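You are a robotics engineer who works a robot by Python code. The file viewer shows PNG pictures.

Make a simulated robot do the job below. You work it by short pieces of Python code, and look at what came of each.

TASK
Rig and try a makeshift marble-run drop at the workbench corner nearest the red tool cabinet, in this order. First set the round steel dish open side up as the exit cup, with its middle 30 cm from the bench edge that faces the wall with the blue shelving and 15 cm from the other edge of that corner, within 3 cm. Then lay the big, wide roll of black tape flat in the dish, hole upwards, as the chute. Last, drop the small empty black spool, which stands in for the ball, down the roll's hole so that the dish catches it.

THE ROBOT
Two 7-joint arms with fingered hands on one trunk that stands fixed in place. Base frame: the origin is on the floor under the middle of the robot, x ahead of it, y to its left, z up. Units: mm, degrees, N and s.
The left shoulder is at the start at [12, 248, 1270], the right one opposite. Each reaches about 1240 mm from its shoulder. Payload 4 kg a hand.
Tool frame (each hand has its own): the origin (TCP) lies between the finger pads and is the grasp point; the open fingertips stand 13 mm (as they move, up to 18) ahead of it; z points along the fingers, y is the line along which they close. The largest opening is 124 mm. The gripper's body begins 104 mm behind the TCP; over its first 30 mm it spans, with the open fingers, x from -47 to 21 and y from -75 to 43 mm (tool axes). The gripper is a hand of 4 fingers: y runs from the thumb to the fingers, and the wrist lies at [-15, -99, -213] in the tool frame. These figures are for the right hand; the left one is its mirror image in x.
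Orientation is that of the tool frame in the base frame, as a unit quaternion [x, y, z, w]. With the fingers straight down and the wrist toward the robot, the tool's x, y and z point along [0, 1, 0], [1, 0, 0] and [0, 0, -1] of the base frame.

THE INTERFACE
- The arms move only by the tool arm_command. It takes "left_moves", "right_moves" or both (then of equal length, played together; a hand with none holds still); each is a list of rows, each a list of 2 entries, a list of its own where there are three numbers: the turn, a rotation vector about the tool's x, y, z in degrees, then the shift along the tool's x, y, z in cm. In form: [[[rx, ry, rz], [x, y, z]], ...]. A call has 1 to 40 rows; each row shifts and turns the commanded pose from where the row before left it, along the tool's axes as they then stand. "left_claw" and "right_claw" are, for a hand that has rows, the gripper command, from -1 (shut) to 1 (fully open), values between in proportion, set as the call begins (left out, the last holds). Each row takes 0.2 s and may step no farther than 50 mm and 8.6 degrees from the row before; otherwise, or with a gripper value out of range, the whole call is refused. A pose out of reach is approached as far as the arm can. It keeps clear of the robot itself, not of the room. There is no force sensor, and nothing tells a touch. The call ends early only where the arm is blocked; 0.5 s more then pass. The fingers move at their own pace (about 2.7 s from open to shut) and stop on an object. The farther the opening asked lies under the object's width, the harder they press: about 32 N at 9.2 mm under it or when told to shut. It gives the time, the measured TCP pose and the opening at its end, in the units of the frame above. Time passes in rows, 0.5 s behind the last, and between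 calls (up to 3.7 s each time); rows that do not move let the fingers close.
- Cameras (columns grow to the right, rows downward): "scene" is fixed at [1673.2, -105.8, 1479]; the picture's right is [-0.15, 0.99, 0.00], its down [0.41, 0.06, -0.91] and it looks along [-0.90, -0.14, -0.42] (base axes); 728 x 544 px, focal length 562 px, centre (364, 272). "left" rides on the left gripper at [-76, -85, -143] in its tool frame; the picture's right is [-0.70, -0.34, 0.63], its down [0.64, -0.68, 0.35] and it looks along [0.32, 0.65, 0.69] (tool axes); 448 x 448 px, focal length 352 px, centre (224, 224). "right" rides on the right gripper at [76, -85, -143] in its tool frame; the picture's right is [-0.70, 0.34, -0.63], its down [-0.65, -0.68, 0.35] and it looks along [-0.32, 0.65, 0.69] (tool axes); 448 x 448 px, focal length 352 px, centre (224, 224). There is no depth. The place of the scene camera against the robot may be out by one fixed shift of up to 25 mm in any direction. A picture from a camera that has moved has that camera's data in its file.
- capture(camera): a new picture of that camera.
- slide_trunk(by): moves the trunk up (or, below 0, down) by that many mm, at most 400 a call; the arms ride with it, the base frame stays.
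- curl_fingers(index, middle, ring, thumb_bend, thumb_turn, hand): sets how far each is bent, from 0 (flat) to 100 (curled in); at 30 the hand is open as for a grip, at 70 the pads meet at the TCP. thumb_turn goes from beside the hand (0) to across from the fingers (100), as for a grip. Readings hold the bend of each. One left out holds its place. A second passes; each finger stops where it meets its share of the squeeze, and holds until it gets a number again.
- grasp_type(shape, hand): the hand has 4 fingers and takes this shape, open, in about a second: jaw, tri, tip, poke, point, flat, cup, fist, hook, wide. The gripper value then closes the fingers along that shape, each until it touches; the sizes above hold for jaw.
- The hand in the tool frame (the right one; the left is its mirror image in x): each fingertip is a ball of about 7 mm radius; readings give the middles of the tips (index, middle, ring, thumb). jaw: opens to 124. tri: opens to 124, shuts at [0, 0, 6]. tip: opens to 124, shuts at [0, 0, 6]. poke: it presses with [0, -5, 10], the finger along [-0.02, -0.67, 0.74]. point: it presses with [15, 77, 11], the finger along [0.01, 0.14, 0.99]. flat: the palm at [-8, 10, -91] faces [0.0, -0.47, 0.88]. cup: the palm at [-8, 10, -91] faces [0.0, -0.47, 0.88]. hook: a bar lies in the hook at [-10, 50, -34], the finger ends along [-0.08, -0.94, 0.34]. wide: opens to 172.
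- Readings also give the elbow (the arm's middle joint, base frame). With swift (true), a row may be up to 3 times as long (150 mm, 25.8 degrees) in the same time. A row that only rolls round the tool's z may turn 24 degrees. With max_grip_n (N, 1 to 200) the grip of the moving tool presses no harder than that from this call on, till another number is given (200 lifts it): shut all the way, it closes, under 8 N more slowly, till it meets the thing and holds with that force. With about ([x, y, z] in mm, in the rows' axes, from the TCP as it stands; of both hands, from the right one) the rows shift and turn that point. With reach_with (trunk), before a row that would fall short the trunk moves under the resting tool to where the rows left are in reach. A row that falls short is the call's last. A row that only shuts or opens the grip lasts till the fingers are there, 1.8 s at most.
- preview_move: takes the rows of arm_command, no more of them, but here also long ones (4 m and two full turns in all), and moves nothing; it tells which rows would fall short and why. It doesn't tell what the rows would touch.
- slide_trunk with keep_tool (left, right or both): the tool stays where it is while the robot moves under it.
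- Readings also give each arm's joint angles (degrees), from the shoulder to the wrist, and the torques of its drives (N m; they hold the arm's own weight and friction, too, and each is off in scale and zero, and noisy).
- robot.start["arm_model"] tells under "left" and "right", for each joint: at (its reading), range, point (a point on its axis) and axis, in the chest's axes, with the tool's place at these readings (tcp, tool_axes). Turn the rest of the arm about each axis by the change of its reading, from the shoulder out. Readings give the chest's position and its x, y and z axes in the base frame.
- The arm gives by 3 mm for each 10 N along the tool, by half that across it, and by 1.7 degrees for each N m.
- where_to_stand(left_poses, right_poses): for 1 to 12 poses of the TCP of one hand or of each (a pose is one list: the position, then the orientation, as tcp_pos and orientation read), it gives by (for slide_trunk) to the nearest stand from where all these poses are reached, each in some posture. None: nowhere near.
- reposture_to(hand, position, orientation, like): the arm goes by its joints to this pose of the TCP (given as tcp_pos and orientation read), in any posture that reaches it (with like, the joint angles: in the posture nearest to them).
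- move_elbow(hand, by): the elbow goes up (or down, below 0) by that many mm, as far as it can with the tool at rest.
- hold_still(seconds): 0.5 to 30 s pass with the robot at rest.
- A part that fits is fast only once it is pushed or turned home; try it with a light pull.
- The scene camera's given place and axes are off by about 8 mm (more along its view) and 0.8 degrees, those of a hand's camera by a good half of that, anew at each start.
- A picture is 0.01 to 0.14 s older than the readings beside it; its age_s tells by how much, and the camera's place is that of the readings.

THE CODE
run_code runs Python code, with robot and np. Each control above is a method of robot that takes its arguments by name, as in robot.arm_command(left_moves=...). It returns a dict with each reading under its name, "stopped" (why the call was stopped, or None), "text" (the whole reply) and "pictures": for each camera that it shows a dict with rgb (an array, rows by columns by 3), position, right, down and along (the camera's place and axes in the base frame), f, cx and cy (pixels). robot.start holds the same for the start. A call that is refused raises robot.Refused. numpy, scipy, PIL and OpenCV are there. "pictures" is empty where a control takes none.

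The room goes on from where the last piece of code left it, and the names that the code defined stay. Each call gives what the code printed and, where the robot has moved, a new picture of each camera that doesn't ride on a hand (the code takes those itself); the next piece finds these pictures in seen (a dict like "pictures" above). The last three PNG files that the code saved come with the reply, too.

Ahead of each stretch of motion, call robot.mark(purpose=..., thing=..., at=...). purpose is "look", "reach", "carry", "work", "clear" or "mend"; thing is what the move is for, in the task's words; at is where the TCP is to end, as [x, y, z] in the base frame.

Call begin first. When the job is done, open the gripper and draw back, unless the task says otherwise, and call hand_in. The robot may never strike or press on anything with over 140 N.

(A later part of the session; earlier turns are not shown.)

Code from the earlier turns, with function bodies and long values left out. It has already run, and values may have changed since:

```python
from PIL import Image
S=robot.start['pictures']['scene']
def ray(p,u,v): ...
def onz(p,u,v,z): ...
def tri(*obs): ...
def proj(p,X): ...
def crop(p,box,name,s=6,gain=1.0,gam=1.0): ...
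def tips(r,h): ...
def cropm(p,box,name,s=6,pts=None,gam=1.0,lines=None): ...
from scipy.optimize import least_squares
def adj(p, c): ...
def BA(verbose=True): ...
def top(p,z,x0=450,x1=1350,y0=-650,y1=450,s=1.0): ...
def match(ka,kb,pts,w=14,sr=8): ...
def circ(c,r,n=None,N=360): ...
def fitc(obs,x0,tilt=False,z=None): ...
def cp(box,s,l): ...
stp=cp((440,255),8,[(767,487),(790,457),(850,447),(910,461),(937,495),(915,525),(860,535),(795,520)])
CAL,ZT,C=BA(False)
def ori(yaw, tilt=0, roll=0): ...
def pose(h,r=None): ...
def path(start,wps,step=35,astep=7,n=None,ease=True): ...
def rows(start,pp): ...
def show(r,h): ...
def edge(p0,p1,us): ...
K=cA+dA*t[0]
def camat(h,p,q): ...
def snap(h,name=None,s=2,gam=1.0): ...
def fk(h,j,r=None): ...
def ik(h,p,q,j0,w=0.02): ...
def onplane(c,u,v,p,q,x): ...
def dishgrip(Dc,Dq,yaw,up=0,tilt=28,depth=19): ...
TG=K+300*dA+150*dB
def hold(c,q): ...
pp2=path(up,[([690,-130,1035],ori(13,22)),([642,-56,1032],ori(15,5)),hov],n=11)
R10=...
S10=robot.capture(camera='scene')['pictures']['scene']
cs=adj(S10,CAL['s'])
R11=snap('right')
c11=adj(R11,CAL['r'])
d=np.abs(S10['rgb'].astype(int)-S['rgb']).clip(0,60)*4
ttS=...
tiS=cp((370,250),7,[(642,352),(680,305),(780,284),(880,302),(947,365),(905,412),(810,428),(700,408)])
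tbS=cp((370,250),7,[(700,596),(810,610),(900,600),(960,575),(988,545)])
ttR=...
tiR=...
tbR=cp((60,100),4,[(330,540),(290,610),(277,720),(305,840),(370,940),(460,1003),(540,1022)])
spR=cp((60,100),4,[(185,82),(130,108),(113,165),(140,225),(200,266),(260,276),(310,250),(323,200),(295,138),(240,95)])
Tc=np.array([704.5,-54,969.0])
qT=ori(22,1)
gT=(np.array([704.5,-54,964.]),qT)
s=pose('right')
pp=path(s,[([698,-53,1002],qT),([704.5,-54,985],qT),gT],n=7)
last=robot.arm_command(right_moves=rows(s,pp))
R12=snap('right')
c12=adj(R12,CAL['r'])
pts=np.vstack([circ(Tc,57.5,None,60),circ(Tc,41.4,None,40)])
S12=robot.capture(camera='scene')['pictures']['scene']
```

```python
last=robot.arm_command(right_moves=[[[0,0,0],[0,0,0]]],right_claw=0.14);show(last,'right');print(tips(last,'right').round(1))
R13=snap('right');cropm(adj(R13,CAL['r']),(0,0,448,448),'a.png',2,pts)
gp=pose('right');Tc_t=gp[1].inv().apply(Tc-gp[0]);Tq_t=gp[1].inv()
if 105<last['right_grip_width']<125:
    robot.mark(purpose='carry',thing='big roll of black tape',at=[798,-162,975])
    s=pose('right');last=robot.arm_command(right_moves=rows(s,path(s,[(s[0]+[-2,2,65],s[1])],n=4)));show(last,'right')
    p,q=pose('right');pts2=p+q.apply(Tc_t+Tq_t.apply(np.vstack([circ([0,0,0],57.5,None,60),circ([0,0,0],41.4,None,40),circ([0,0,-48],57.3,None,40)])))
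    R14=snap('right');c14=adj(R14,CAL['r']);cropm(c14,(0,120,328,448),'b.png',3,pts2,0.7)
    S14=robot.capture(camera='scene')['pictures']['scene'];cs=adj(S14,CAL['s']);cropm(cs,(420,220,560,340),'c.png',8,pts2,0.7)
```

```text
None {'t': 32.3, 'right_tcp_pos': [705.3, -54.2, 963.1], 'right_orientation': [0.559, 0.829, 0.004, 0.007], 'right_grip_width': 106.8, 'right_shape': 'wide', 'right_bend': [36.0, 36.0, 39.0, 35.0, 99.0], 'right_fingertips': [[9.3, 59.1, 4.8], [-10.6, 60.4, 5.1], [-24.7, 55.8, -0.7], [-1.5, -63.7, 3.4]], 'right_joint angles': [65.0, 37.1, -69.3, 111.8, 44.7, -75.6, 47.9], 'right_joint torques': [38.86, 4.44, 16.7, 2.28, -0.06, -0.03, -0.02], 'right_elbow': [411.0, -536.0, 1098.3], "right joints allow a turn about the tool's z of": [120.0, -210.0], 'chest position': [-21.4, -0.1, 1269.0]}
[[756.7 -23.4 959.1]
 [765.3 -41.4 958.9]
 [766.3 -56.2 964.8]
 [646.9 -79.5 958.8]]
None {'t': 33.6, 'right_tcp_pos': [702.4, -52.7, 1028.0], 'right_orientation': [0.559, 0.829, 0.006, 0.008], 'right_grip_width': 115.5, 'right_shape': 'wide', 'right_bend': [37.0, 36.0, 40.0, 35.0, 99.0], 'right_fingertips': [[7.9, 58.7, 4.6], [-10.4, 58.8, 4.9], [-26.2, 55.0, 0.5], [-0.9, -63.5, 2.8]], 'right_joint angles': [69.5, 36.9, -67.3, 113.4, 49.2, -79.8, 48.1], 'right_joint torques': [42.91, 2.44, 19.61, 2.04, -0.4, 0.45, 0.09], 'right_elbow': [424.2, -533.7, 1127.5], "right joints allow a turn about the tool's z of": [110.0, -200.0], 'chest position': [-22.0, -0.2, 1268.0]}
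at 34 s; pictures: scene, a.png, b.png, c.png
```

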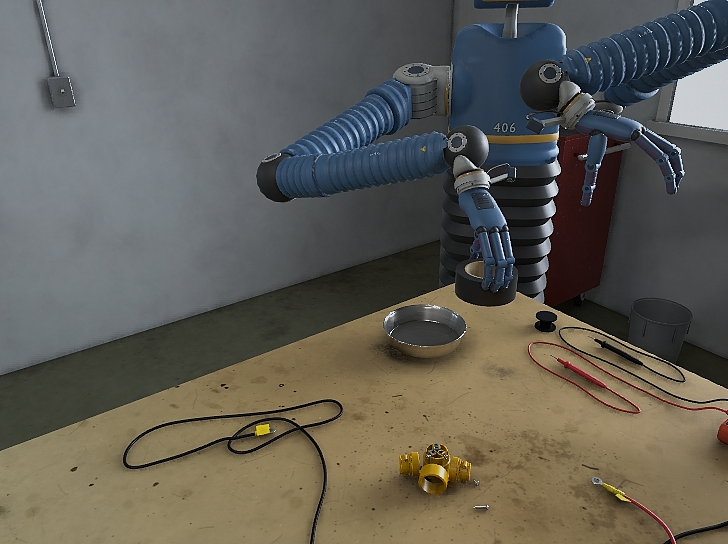

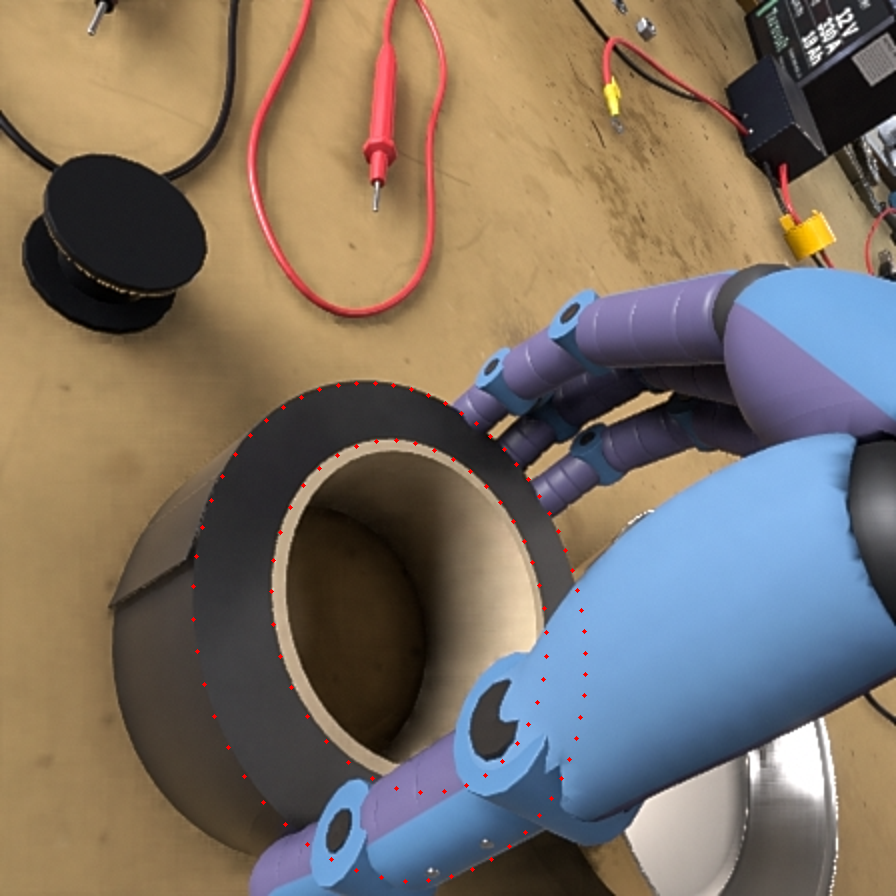

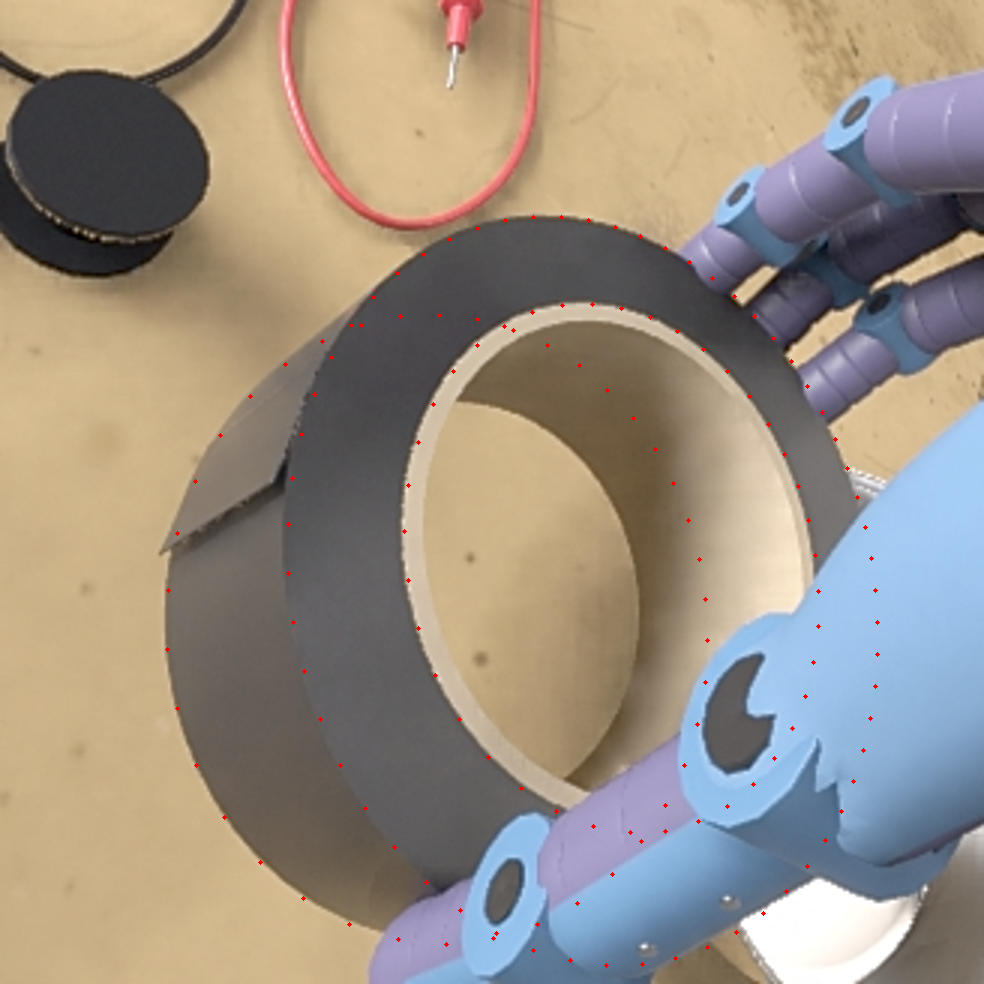

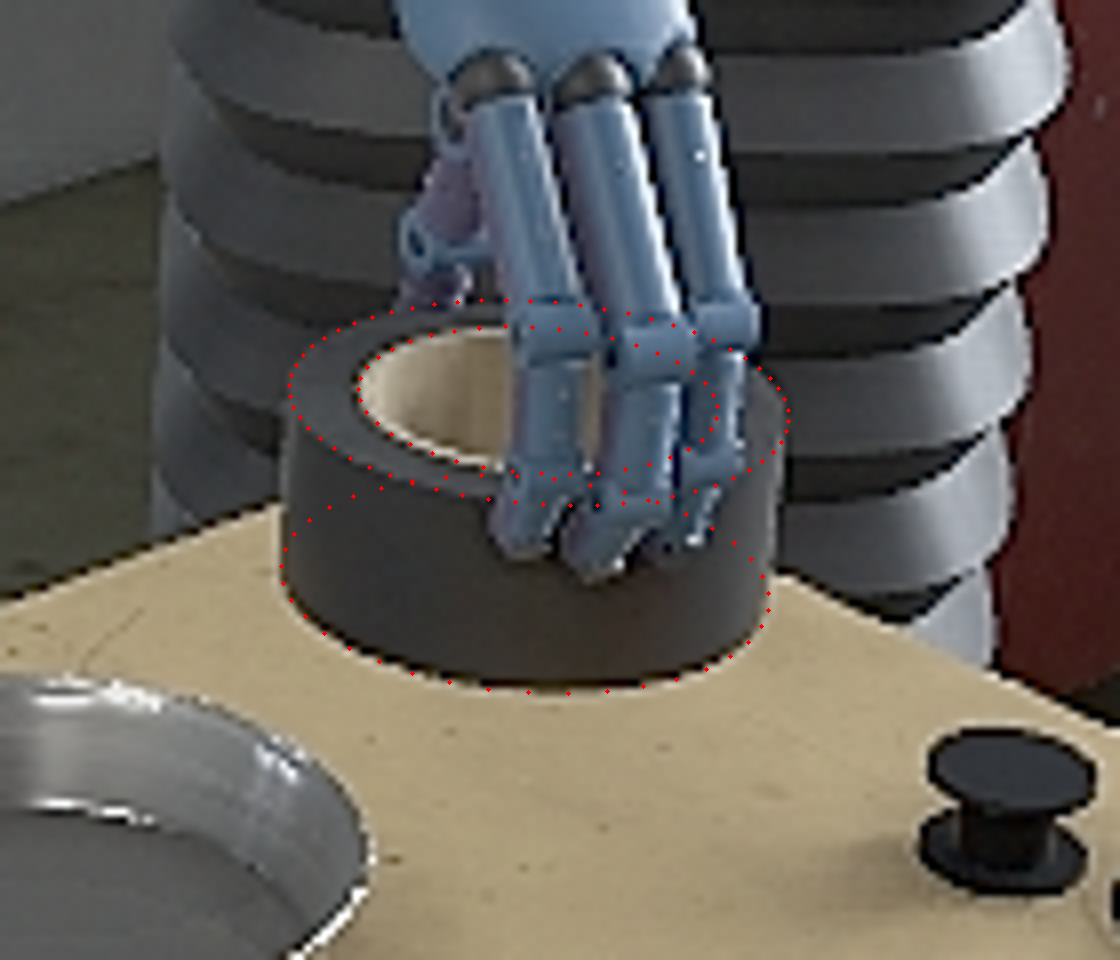

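```python
Dn=np.array([797.8,-161,963.])
p,q=pose('right');qq=gp[1]
def holdT(c): return np.array(c,float)-qq.apply(Tc_t),qq
ab=holdT([Dn[0],Dn[1],963+48+6])
s=pose('right');pp=path(s,[holdT([785,-146,1033]),ab],n=7)
robot.mark(purpose='carry',thing='big roll of black tape',at=[798,-161,975])
last=robot.arm_command(right_moves=rows(s,pp));show(last,'right')
p,q=pose('right');print(p+q.apply(Tc_t))
def rollpts(): 
    p,q=pose('right');return p+q.apply(Tc_t+Tq_t.apply(np.vstack([circ([0,0,0],57.5,None,60),circ([0,0,-48],57.3,None,40)])))
pts2=np.vstack([rollpts(),circ(Dn,75.2,None,60),circ(Dn-[0,0,29.7],63.4,None,40)])
R15=snap('right');c15=adj(R15,CAL['r']);cropm(c15,(0,120,328,448),'b.png',3,pts2,0.7)
S15=robot.capture(camera='scene')['pictures']['scene'];cs=adj(S15,CAL['s']);cropm(cs,(360,260,490,370),'c.png',8,pts2,0.7)
```

```text
None {'t': 35.4, 'right_tcp_pos': [800.2, -160.6, 1008.5], 'right_orientation': [0.558, 0.83, 0.005, 0.006], 'right_grip_width': 96.3, 'right_shape': 'wide', 'right_bend': [37.0, 37.0, 40.0, 41.0, 98.0], 'right_fingertips': [[7.9, 58.2, 4.6], [-10.4, 58.8, 4.9], [-26.3, 53.8, 0.5], [0.2, -63.9, 2.6]], 'right_joint angles': [68.9, 42.0, -65.5, 100.9, 55.3, -69.8, 33.2], 'right_joint torques': [42.66, 5.18, 20.31, 2.33, -0.27, 0.69, 0.14], 'right_elbow': [396.4, -573.0, 1132.6], "right joints allow a turn about the tool's z of": [140.0, -190.0], 'chest position': [-21.0, -1.2, 1269.8]}
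[ 799.40268778 -160.41848357 1014.40096136]
at 35 s; pictures: scene, b.png, c.png
```

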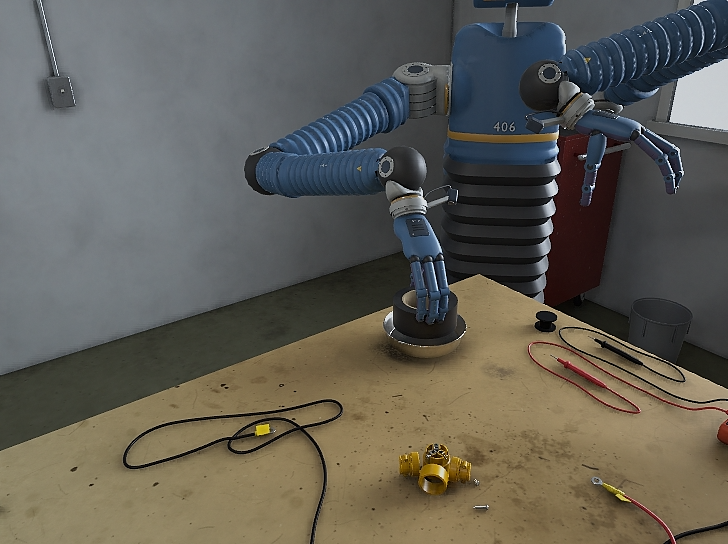

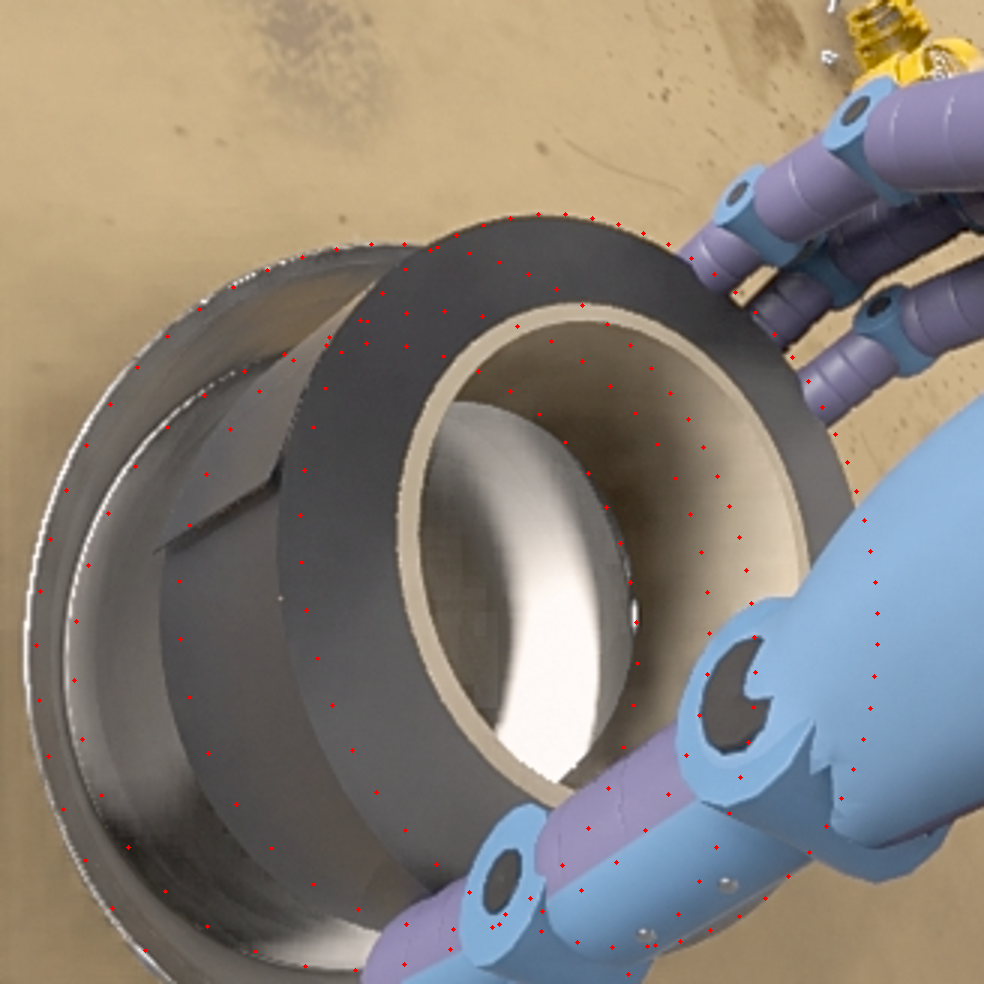

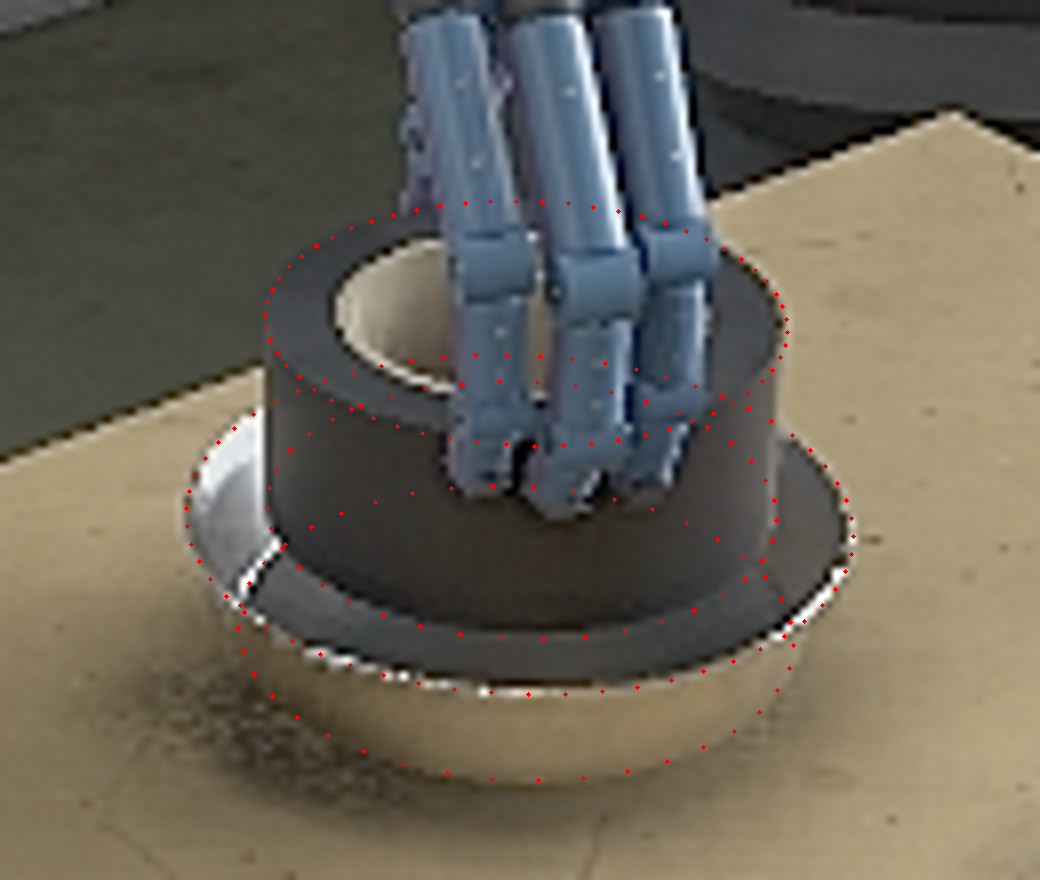

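```python
ttR=cp((0,120),3,[(545,214),(450,238),(380,283),(315,370),(280,500),(283,630),(312,740),(370,840),(420,888),(640,238),(700,277),(800,385),(850,490)])
tiR=cp((0,120),3,[(585,302),(480,332),(420,420),(397,540),(420,660),(480,755),(555,806),(690,337),(770,430),(808,550)])
dR=cp((0,120),3,[(370,243),(270,265),(180,318),(100,405),(45,520),(24,650),(40,780),(90,895),(160,978)])
fR=cp((0,120),3,[(280,355),(200,395),(120,475),(78,570),(64,670),(90,795),(160,895),(250,955),(340,970)])
ttS=cp((360,260),8,[(263,315),(295,255),(380,213),(740,262),(785,325),(750,382),(300,373),(400,417)])
dS=cp((360,260),8,[(184,505),(215,440),(250,412),(790,437),(845,490),(857,540),(810,612),(700,672),(540,694),(400,680),(280,632),(205,565)])
a=fitc([(cs,ttS),(c15,ttR)],[799,-160,1014,57.5],True);b=fitc([(cs,dS),(c15,dR)],[798,-161,963,75]);print(a,b)
print(fitc([(c15,tiR)],[799,-160,1014,41.4],z=a[0][2]),fitc([(c15,fR)],[799,-160,933,63],z=933.3))
off=b[0][:2]-a[0][:2];dz=(933.3+47.7-1.0)-a[0][2];print(off,dz)
assert np.linalg.norm(off)<6 and -38<dz<-28
s=pose('right');pp=path(s,[(s[0]+[off[0],off[1],dz*0.4],s[1]),(s[0]+[off[0],off[1],dz],s[1])],n=5)
last=robot.arm_command(right_moves=rows(s,pp));show(last,'right');print(tips(last,'right').round(1))
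pts2=np.vstack([circ([b[0][0],b[0][1],981],57.5,None,60),circ(b[0][:3],b[0][3],None,60)])
R16=snap('right');c16=adj(R16,CAL['r']);cropm(c16,(0,120,328,448),'b.png',3,pts2,0.7)
S16=robot.capture(camera='scene')['pictures']['scene'];cs=adj(S16,CAL['s']);cropm(cs,(360,260,490,370),'c.png',8,pts2,0.7)
```

```text
(array([ 7.9630e+02, -1.6030e+02,  1.0142e+03,  5.7800e+01,  3.0000e-01,
       -4.0000e-01]), 0.58) (array([ 796.8, -160.5,  962.9,   75.5,    0. ,    0. ]), 0.39)
(array([ 797.3, -159.7, 1014.2,   41.8,    0. ,    0. ]), 0.73) (array([ 796.1, -159.9,  933.3,   62.9,    0. ,    0. ]), 0.26)
[ 0.5 -0.2] -34.200000000000045
None {'t': 36.9, 'right_tcp_pos': [800.2, -161.2, 978.4], 'right_orientation': [0.558, 0.83, 0.004, 0.005], 'right_grip_width': 115.0, 'right_shape': 'wide', 'right_bend': [37.0, 37.0, 40.0, 41.0, 98.0], 'right_fingertips': [[7.9, 58.2, 4.6], [-9.1, 58.2, 5.1], [-26.3, 53.8, 0.5], [0.0, -66.6, 3.0]], 'right_joint angles': [66.8, 41.8, -66.0, 100.1, 53.6, -68.0, 33.1], 'right_joint torques': [40.25, 5.68, 16.34, 1.76, -0.11, -0.11, 0.07], 'right_elbow': [390.7, -569.9, 1120.6], "right joints allow a turn about the tool's z of": [140.0, -190.0], 'chest position': [-21.5, -1.7, 1270.0]}
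[[ 851.2 -131.9  974.5]
 [ 857.6 -147.7  974. ]
 [ 859.9 -165.2  978.7]
 [ 738.6 -186.3  974.6]]
at 37 s; pictures: scene, b.png, c.png
```

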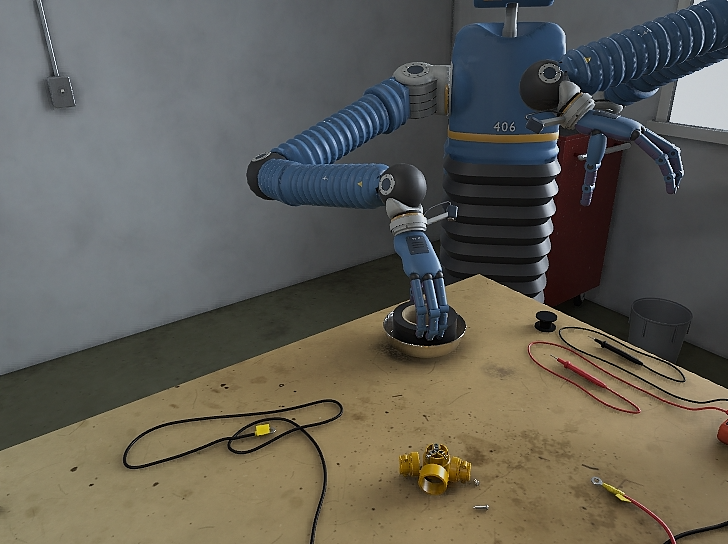

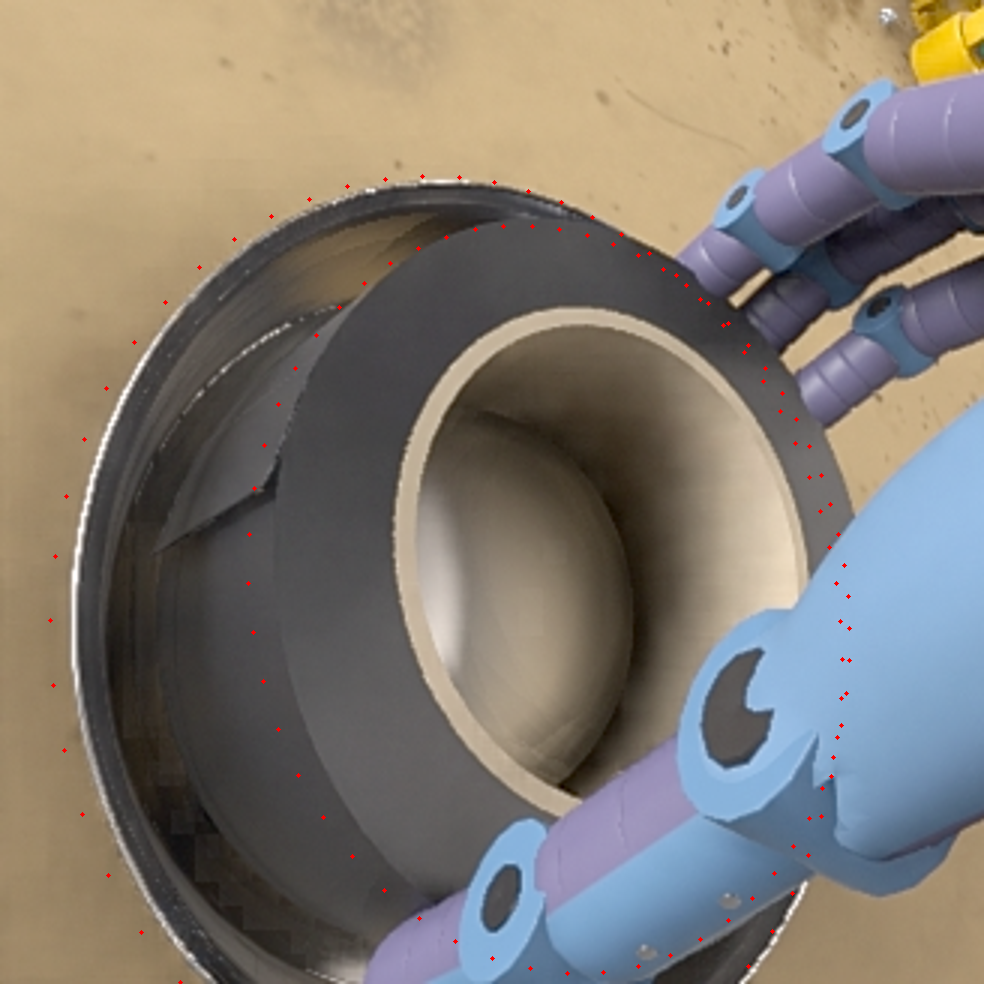

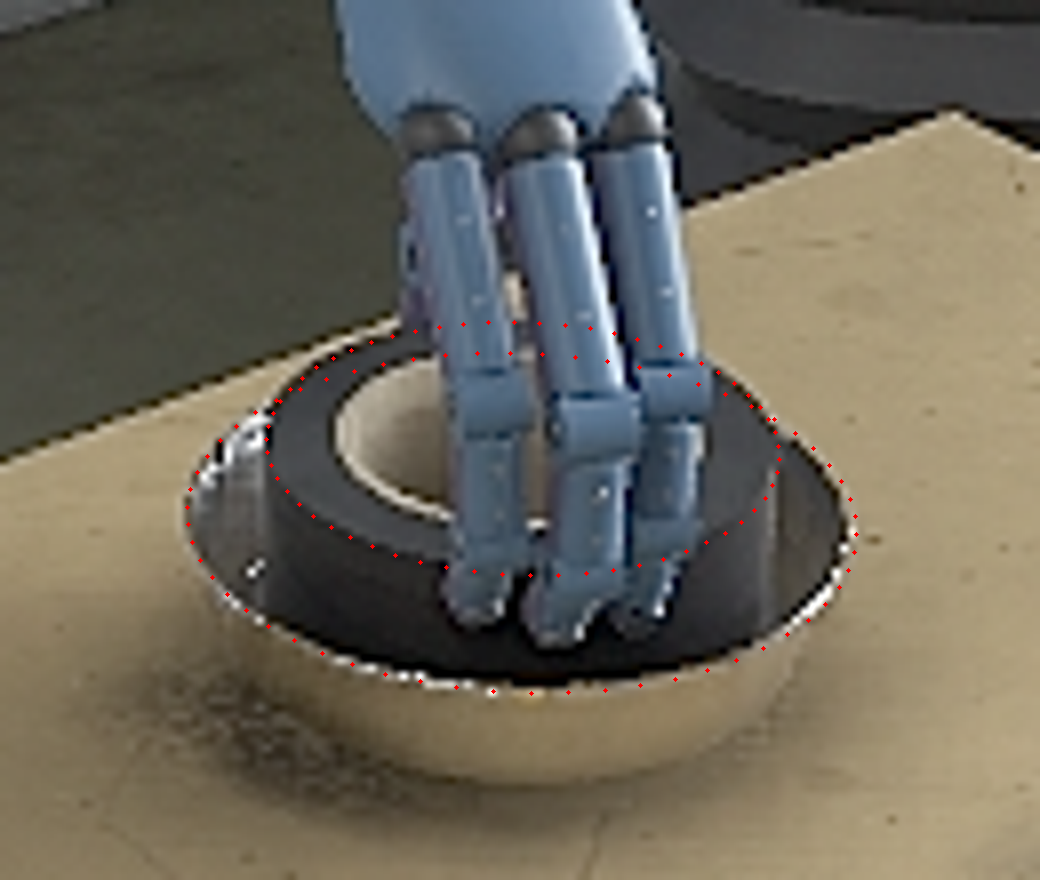

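```python
ttR=cp((0,120),3,[(545,218),(450,241),(380,283),(312,370),(277,500),(280,630),(308,740),(366,845),(415,892),(640,243),(700,282),(797,390),(848,495)])
tiR=cp((0,120),3,[(585,307),(480,335),(417,422),(394,540),(416,660),(477,760),(555,812),(690,342),(768,434),(806,555)])
dR=cp((0,120),3,[(440,181),(340,198),(240,257),(160,345),(100,460),(73,590),(82,720),(125,850),(210,982),(560,203),(805,885),(745,980)])
fR=cp((0,120),3,[(345,305),(280,330),(215,372),(160,445),(135,495),(310,968),(360,980)])
ttS=cp((360,260),8,[(266,440),(300,378),(380,335),(740,385),(780,450),(740,515),(300,503),(400,550)])
dS=cp((360,260),8,[(184,505),(215,440),(250,412),(790,437),(845,490),(857,540),(810,612),(700,672),(540,694),(400,680),(280,632),(205,565)])
print(fitc([(cs,ttS),(c16,ttR)],[799,-160,982,57.5],True),fitc([(cs,dS),(c16,dR)],[798,-161,963,75]))
def fitr(obs,x0,r):
    def res(x):
        pts=circ(x,r,None,2000);o=[]
        for p,uv in obs:
            q=proj(p,pts);d=np.linalg.norm(q[None]-np.array(uv)[:,None],axis=2);i=d.argmin(1)
            t=q[(i+1)%2000]-q[i-1];t/=np.linalg.norm(t,axis=1)[:,None];e=np.array(uv)-q[i];o+=list(t[:,0]*e[:,1]-t[:,1]*e[:,0])
        return o
    return least_squares(res,x0).x.round(1)
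print(fitr([(c16,ttR)],[799,-160,982],57.6),fitr([(c16,tiR)],[799,-160,982],41.5),fitr([(c16,dR)],[799,-160,963],75.3),fitr([(c16,fR)],[799,-160,933],63.2))
print(fitc([(cs,ttS)],[799,-160,982,57.5],z=981),fitc([(cs,dS)],[798,-161,963,75],z=963))
print(c16['position'],R16['position'],pose('right')[0]+pose('right')[1].apply([76,-85,-143]))
crop(R16,(20,200,170,448),'a.png',5,1.3,0.5)
```

```text
(array([ 7.985e+02, -1.615e+02,  9.835e+02,  5.740e+01,  4.000e-01,
       -3.000e-01]), 0.58) (array([ 798.3, -161.9,  963.7,   74.9,    0. ,    0. ]), 0.55)
[ 798.4 -161.7  983.8] [ 799.4 -161.2  983.8] [ 798.9 -162.1  962.8] [ 798.7 -161.4  931.2]
(array([ 794.7, -160.9,  981. ,   57.5,    0. ,    0. ]), 0.18) (array([ 796.7, -161.2,  963. ,   75.6,    0. ,    0. ]), 0.31)
[ 693.44898316 -123.09737386 1117.05021795] [ 691.7 -123.2 1119.8] [ 690.98560639 -123.05421946 1120.05844717]
at 37 s; pictures: a.png
```

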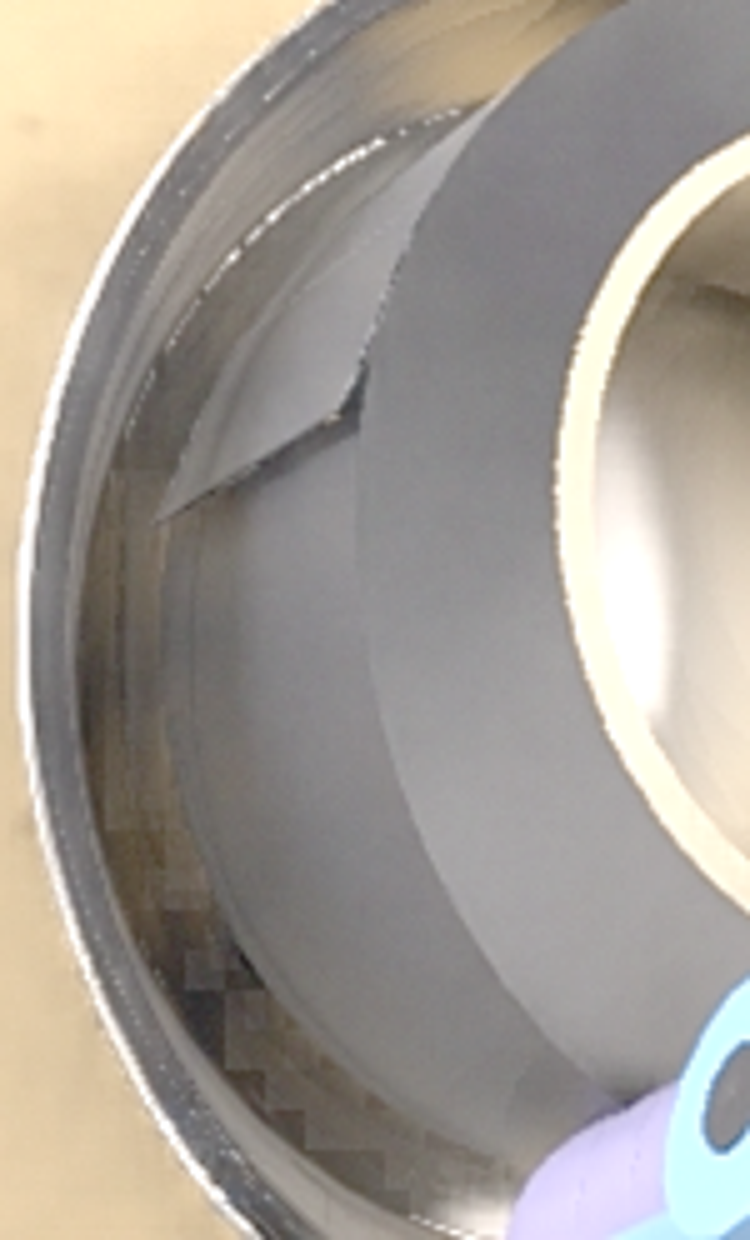

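```python
s=pose('right');last=robot.arm_command(right_moves=rows(s,path(s,[(s[0]+[0,0,-3],s[1])],n=1)));show(last,'right')
s=pose('right')
pp=path(s,[(s[0]+[0,0,28],s[1]),(s[0]+[-6,-25,75],s[1]),([730,-420,1110],ori(12,5))],step=40)
print([a[0].round().tolist() for a in pp]);pv=robot.preview_move(right_moves=rows(s,pp))['text'];print(pv)
assert pv.startswith('every')
robot.mark(purpose='clear',thing='big roll of black tape',at=[730,-420,1110])
last=robot.arm_command(right_moves=[[[0,0,0],[0,0,0]]]+rows(s,pp),right_claw=0.56);show(last,'right')
S17=robot.capture(camera='scene')['pictures']['scene'];cs=adj(S17,CAL['s'])
cropm(cs,(370,260,570,370),'a.png',7,np.vstack([circ([797.5,-161,981],57.5,None,60),circ([797.3,-160.8,963],75.3,None,60),circ([706.3,65.3,945],20.3,None,20)]),0.7)
s=pose('left')
for yw in (15,0):
    w=[([706,68,1000],ori(yw)),([706.5,65.5,940],ori(yw)),([706.5,65.5,1010],ori(yw)),([798,-161,1005],ori(-15))]
    print(yw,robot.preview_move(left_moves=rows(s,path(s,w)))['text'])
```

```text
None {'t': 37.4, 'right_tcp_pos': [799.3, -161.9, 977.7], 'right_orientation': [0.558, 0.83, 0.004, 0.005], 'right_grip_width': 114.8, 'right_shape': 'wide', 'right_bend': [37.0, 37.0, 41.0, 36.0, 98.0], 'right_fingertips': [[7.9, 58.2, 4.6], [-9.1, 58.2, 5.1], [-26.4, 52.9, 0.5], [0.4, -64.2, 2.7]], 'right_joint angles': [66.7, 41.8, -66.0, 100.1, 53.6, -68.0, 33.1], 'right_joint torques': [37.37, 5.75, 14.81, 1.06, 0.27, -0.53, 0.01], 'right_elbow': [390.7, -569.9, 1120.6], "right joints allow a turn about the tool's z of": [140.0, -190.0], 'chest position': [-21.9, -1.6, 1270.1]}
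[[799.0, -162.0, 996.0], [797.0, -171.0, 1033.0], [792.0, -193.0, 1057.0], [786.0, -217.0, 1071.0], [778.0, -245.0, 1083.0], [770.0, -276.0, 1093.0], [760.0, -312.0, 1101.0], [749.0, -352.0, 1107.0], [737.0, -396.0, 1110.0], [730.0, -420.0, 1110.0]]
every row is in reach
right fingertips at the last pose, as now bent (base frame): [[785.0, -399.0, 1106.0], [788.0, -415.0, 1106.0], [786.0, -433.0, 1111.0], [667.0, -432.0, 1098.0]]
None {'t': 42.6, 'right_tcp_pos': [731.8, -420.4, 1107.9], 'right_orientation': [0.628, 0.777, 0.035, 0.027], 'right_grip_width': 135.6, 'right_shape': 'wide', 'right_bend': [28.0, 28.0, 27.0, 38.0, 97.0], 'right_fingertips': [[7.8, 73.5, 2.3], [-9.0, 73.9, 2.9], [-26.3, 74.5, -2.0], [0.7, -74.0, -2.6]], 'right_joint angles': [67.2, 67.7, -56.1, 109.3, 66.6, -66.4, 27.9], 'right_joint torques': [31.28, 10.65, 18.7, -1.65, -0.12, 0.34, 0.11], 'right_elbow': [226.3, -715.2, 1202.3], "right joints allow a turn about the tool's z of": [140.0, -190.0], 'chest position': [-22.7, -3.1, 1269.8]}
15 every row is in reach
left fingertips at the last pose, as now bent (base frame): [[863.0, -185.0, 999.0], [868.0, -168.0, 999.0], [873.0, -152.0, 1004.0], [732.0, -142.0, 1003.0]]
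0 every row is in reach
left fingertips at the last pose, as now bent (base frame): [[863.0, -185.0, 999.0], [867.0, -168.0, 999.0], [873.0, -152.0, 1004.0], [732.0, -142.0, 1003.0]]
at 43 s; pictures: scene, a.png
```

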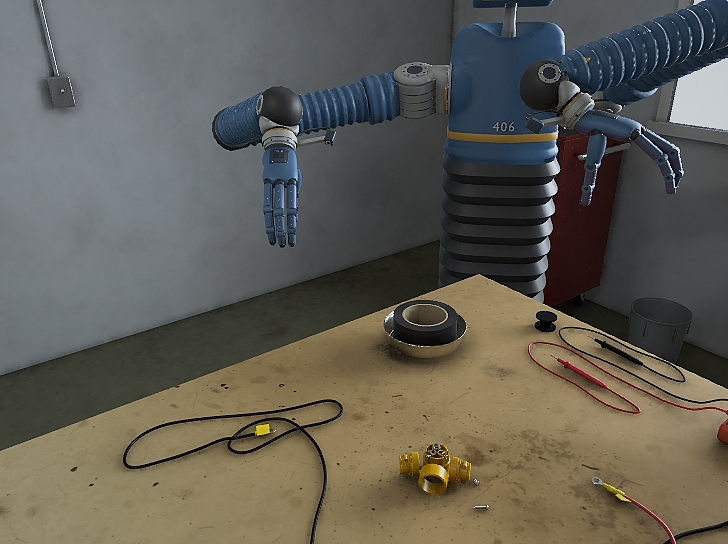

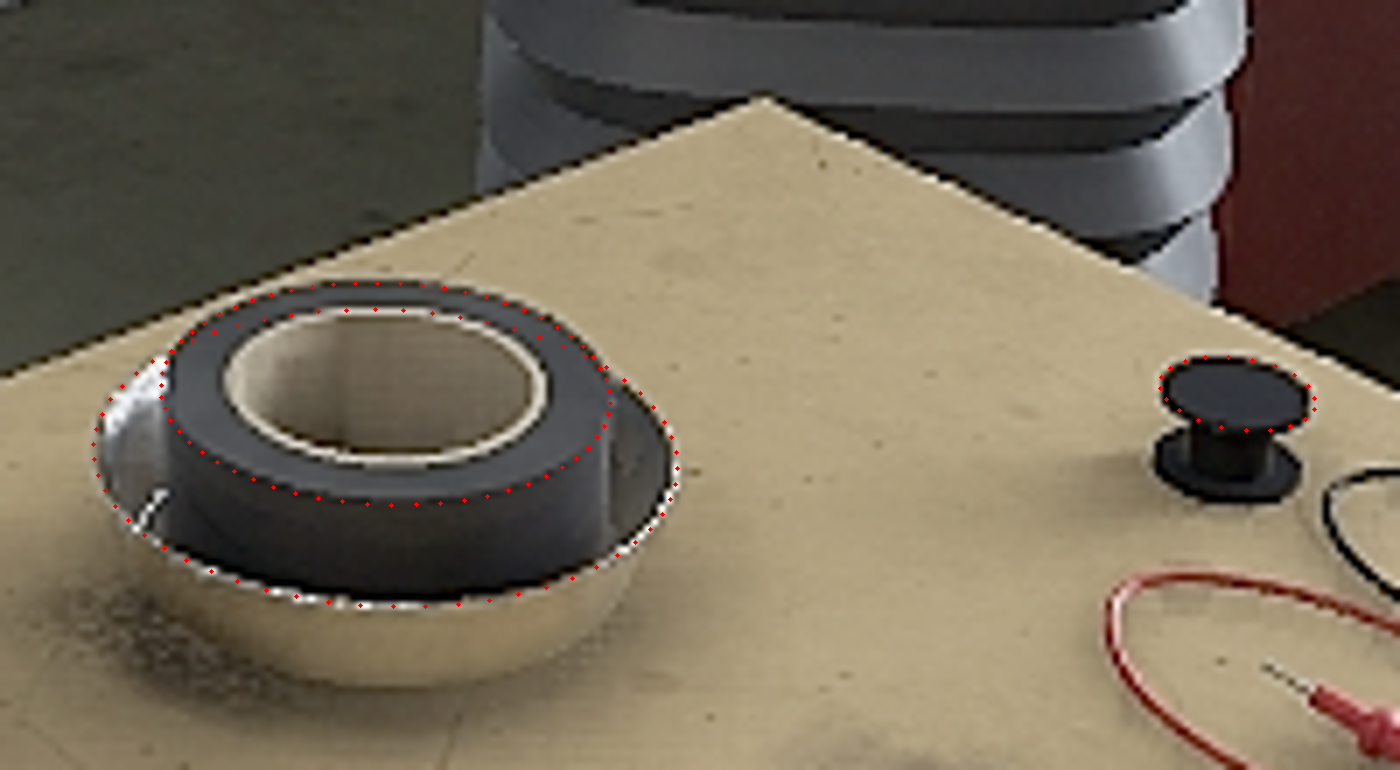

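```python
qS=ori(5);Sp=np.array([706.3,65.3,945.])
s=pose('left');pp=path(s,[([705,78,1050],ori(15,3)),([706,65.5,990],qS)],astep=7.5)
robot.mark(purpose='reach',thing='small empty black spool',at=[706,65,940])
last=robot.arm_command(left_moves=rows(s,pp),left_claw=0.1);show(last,'left')
L2=snap('left');cl=adj(L2,CAL['l'])
pts=np.vstack([circ(Sp,20.3,None,24),circ([Sp[0],Sp[1],922],20.3,None,24),tips(last,'left')])
cropm(cl,(0,0,448,448),'a.png',2,pts,0.7)
S18=robot.capture(camera='scene')['pictures']['scene'];cs=adj(S18,CAL['s']);cropm(cs,(490,240,610,350),'b.png',8,pts,0.7)
```

```text
None {'t': 45.0, 'left_tcp_pos': [704.5, 65.7, 988.4], 'left_orientation': [0.675, 0.738, 0.0, -0.001], 'left_grip_width': 68.4, 'left_shape': 'jaw', 'left_bend': [48.0, 48.0, 48.0, 48.0, 100.0], 'left_fingertips': [[-8.9, 40.8, 4.7], [9.1, 41.4, 5.4], [24.4, 42.0, -0.1], [0.2, -43.6, 4.9]], 'left_joint angles': [106.0, 32.6, -116.5, 112.6, 55.7, -67.7, 96.3], 'left_joint torques': [45.07, -2.12, 21.25, -10.43, -1.25, -0.37, -0.09], 'left_elbow': [454.6, 501.2, 1377.3], "left joints allow a turn about the tool's z of": [240.0, -100.0], 'chest position': [-22.3, -3.0, 1270.3]}
at 45 s; pictures: scene, a.png, b.png
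```

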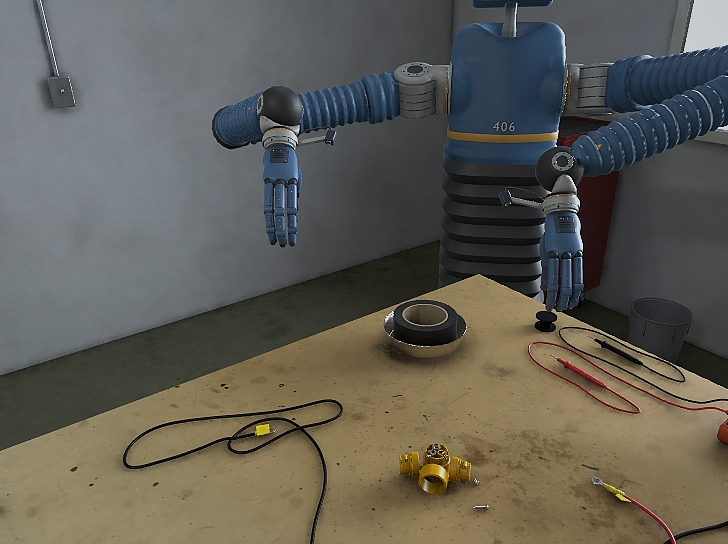

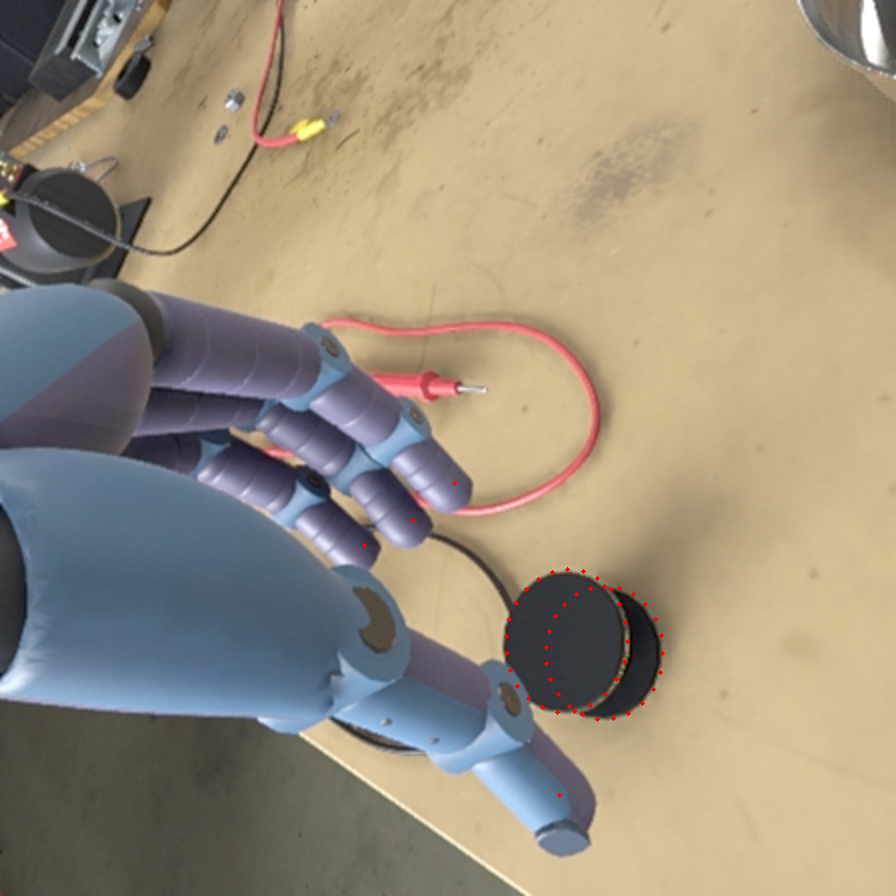

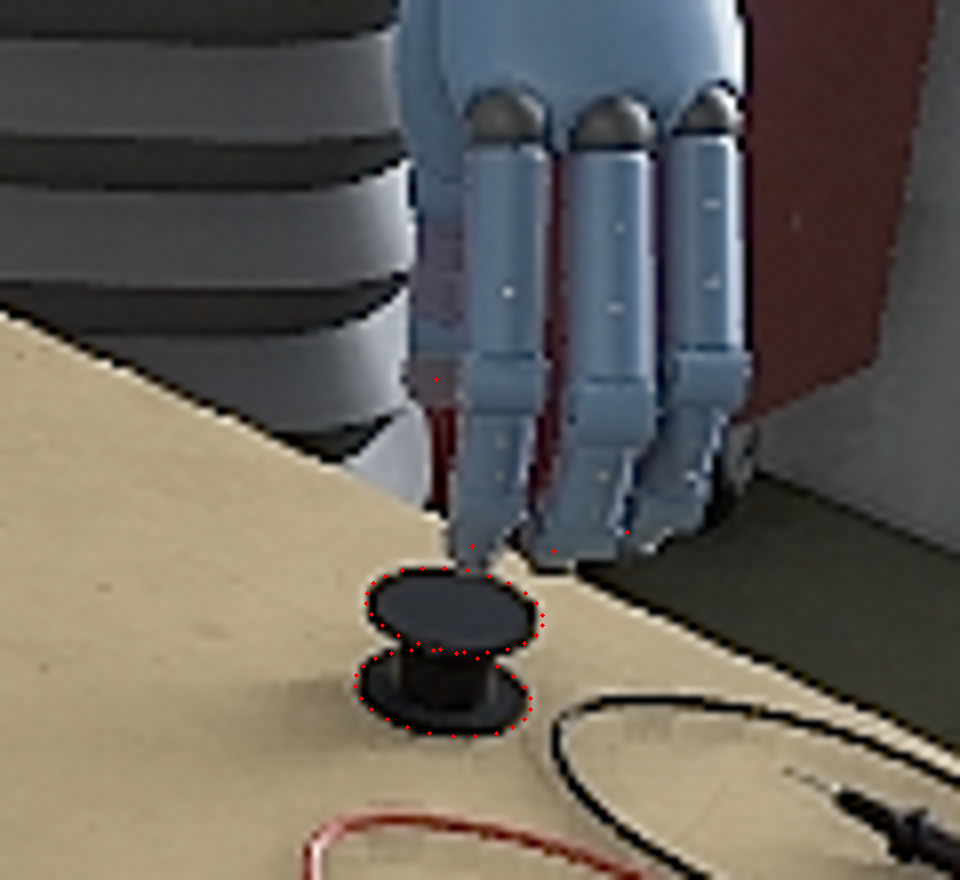

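```python
s=pose('left');last=robot.arm_command(left_moves=rows(s,path(s,[(s[0]+[1,-0.3,-48.5],qS)],n=4)));show(last,'left')
L3=snap('left');pts=np.vstack([circ(Sp,20.3,None,24),circ([Sp[0],Sp[1],922],20.3,None,24)])
cropm(adj(L3,CAL['l']),(120,170,380,430),'a.png',3,pts,0.7)
last=robot.arm_command(left_moves=[[[0,0,0],[0,0,0]]],left_claw=-0.65,max_grip_n=12);show(last,'left')
L4=snap('left');cropm(adj(L4,CAL['l']),(120,170,380,430),'b.png',3,pts,0.7)
gp=pose('left');Sp_t=gp[1].inv().apply(Sp-gp[0])
S19=robot.capture(camera='scene')['pictures']['scene'];cropm(adj(S19,CAL['s']),(500,260,600,350),'c.png',8,pts,0.7)
```

```text
None {'t': 46.3, 'left_tcp_pos': [706.6, 65.3, 942.4], 'left_orientation': [0.675, 0.738, 0.0, -0.001], 'left_grip_width': 68.4, 'left_shape': 'jaw', 'left_bend': [48.0, 48.0, 48.0, 48.0, 100.0], 'left_fingertips': [[-8.9, 40.8, 4.7], [9.1, 41.4, 5.4], [24.4, 42.0, -0.1], [0.2, -43.6, 4.9]], 'left_joint angles': [103.2, 31.6, -118.4, 111.4, 51.8, -66.1, 98.8], 'left_joint torques': [43.63, -1.4, 20.72, -11.4, -1.13, -0.23, -0.24], 'left_elbow': [462.7, 493.4, 1353.4], "left joints allow a turn about the tool's z of": [60.0, -90.0], 'chest position': [-22.0, -3.2, 1267.0]}
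None {'t': 47.6, 'left_tcp_pos': [706.6, 65.4, 942.3], 'left_orientation': [0.675, 0.738, 0.0, -0.001], 'left_grip_width': 33.2, 'left_shape': 'jaw', 'left_bend': [60.0, 60.0, 63.0, 59.0, 100.0], 'left_fingertips': [[-8.3, 23.4, 4.9], [8.9, 23.4, 5.2], [24.3, 17.9, 0.4], [-0.4, -23.8, 7.1]], 'left_joint angles': [103.2, 31.6, -118.4, 111.4, 51.8, -66.1, 98.8], 'left_joint torques': [43.57, -0.63, 20.81, -11.28, -1.21, -0.44, -0.19], 'left_elbow': [462.7, 493.4, 1353.4], "left joints allow a turn about the tool's z of": [60.0, -90.0], 'chest position': [-22.1, -3.2, 1267.0]}
at 48 s; pictures: scene, a.png, b.png, c.png
```

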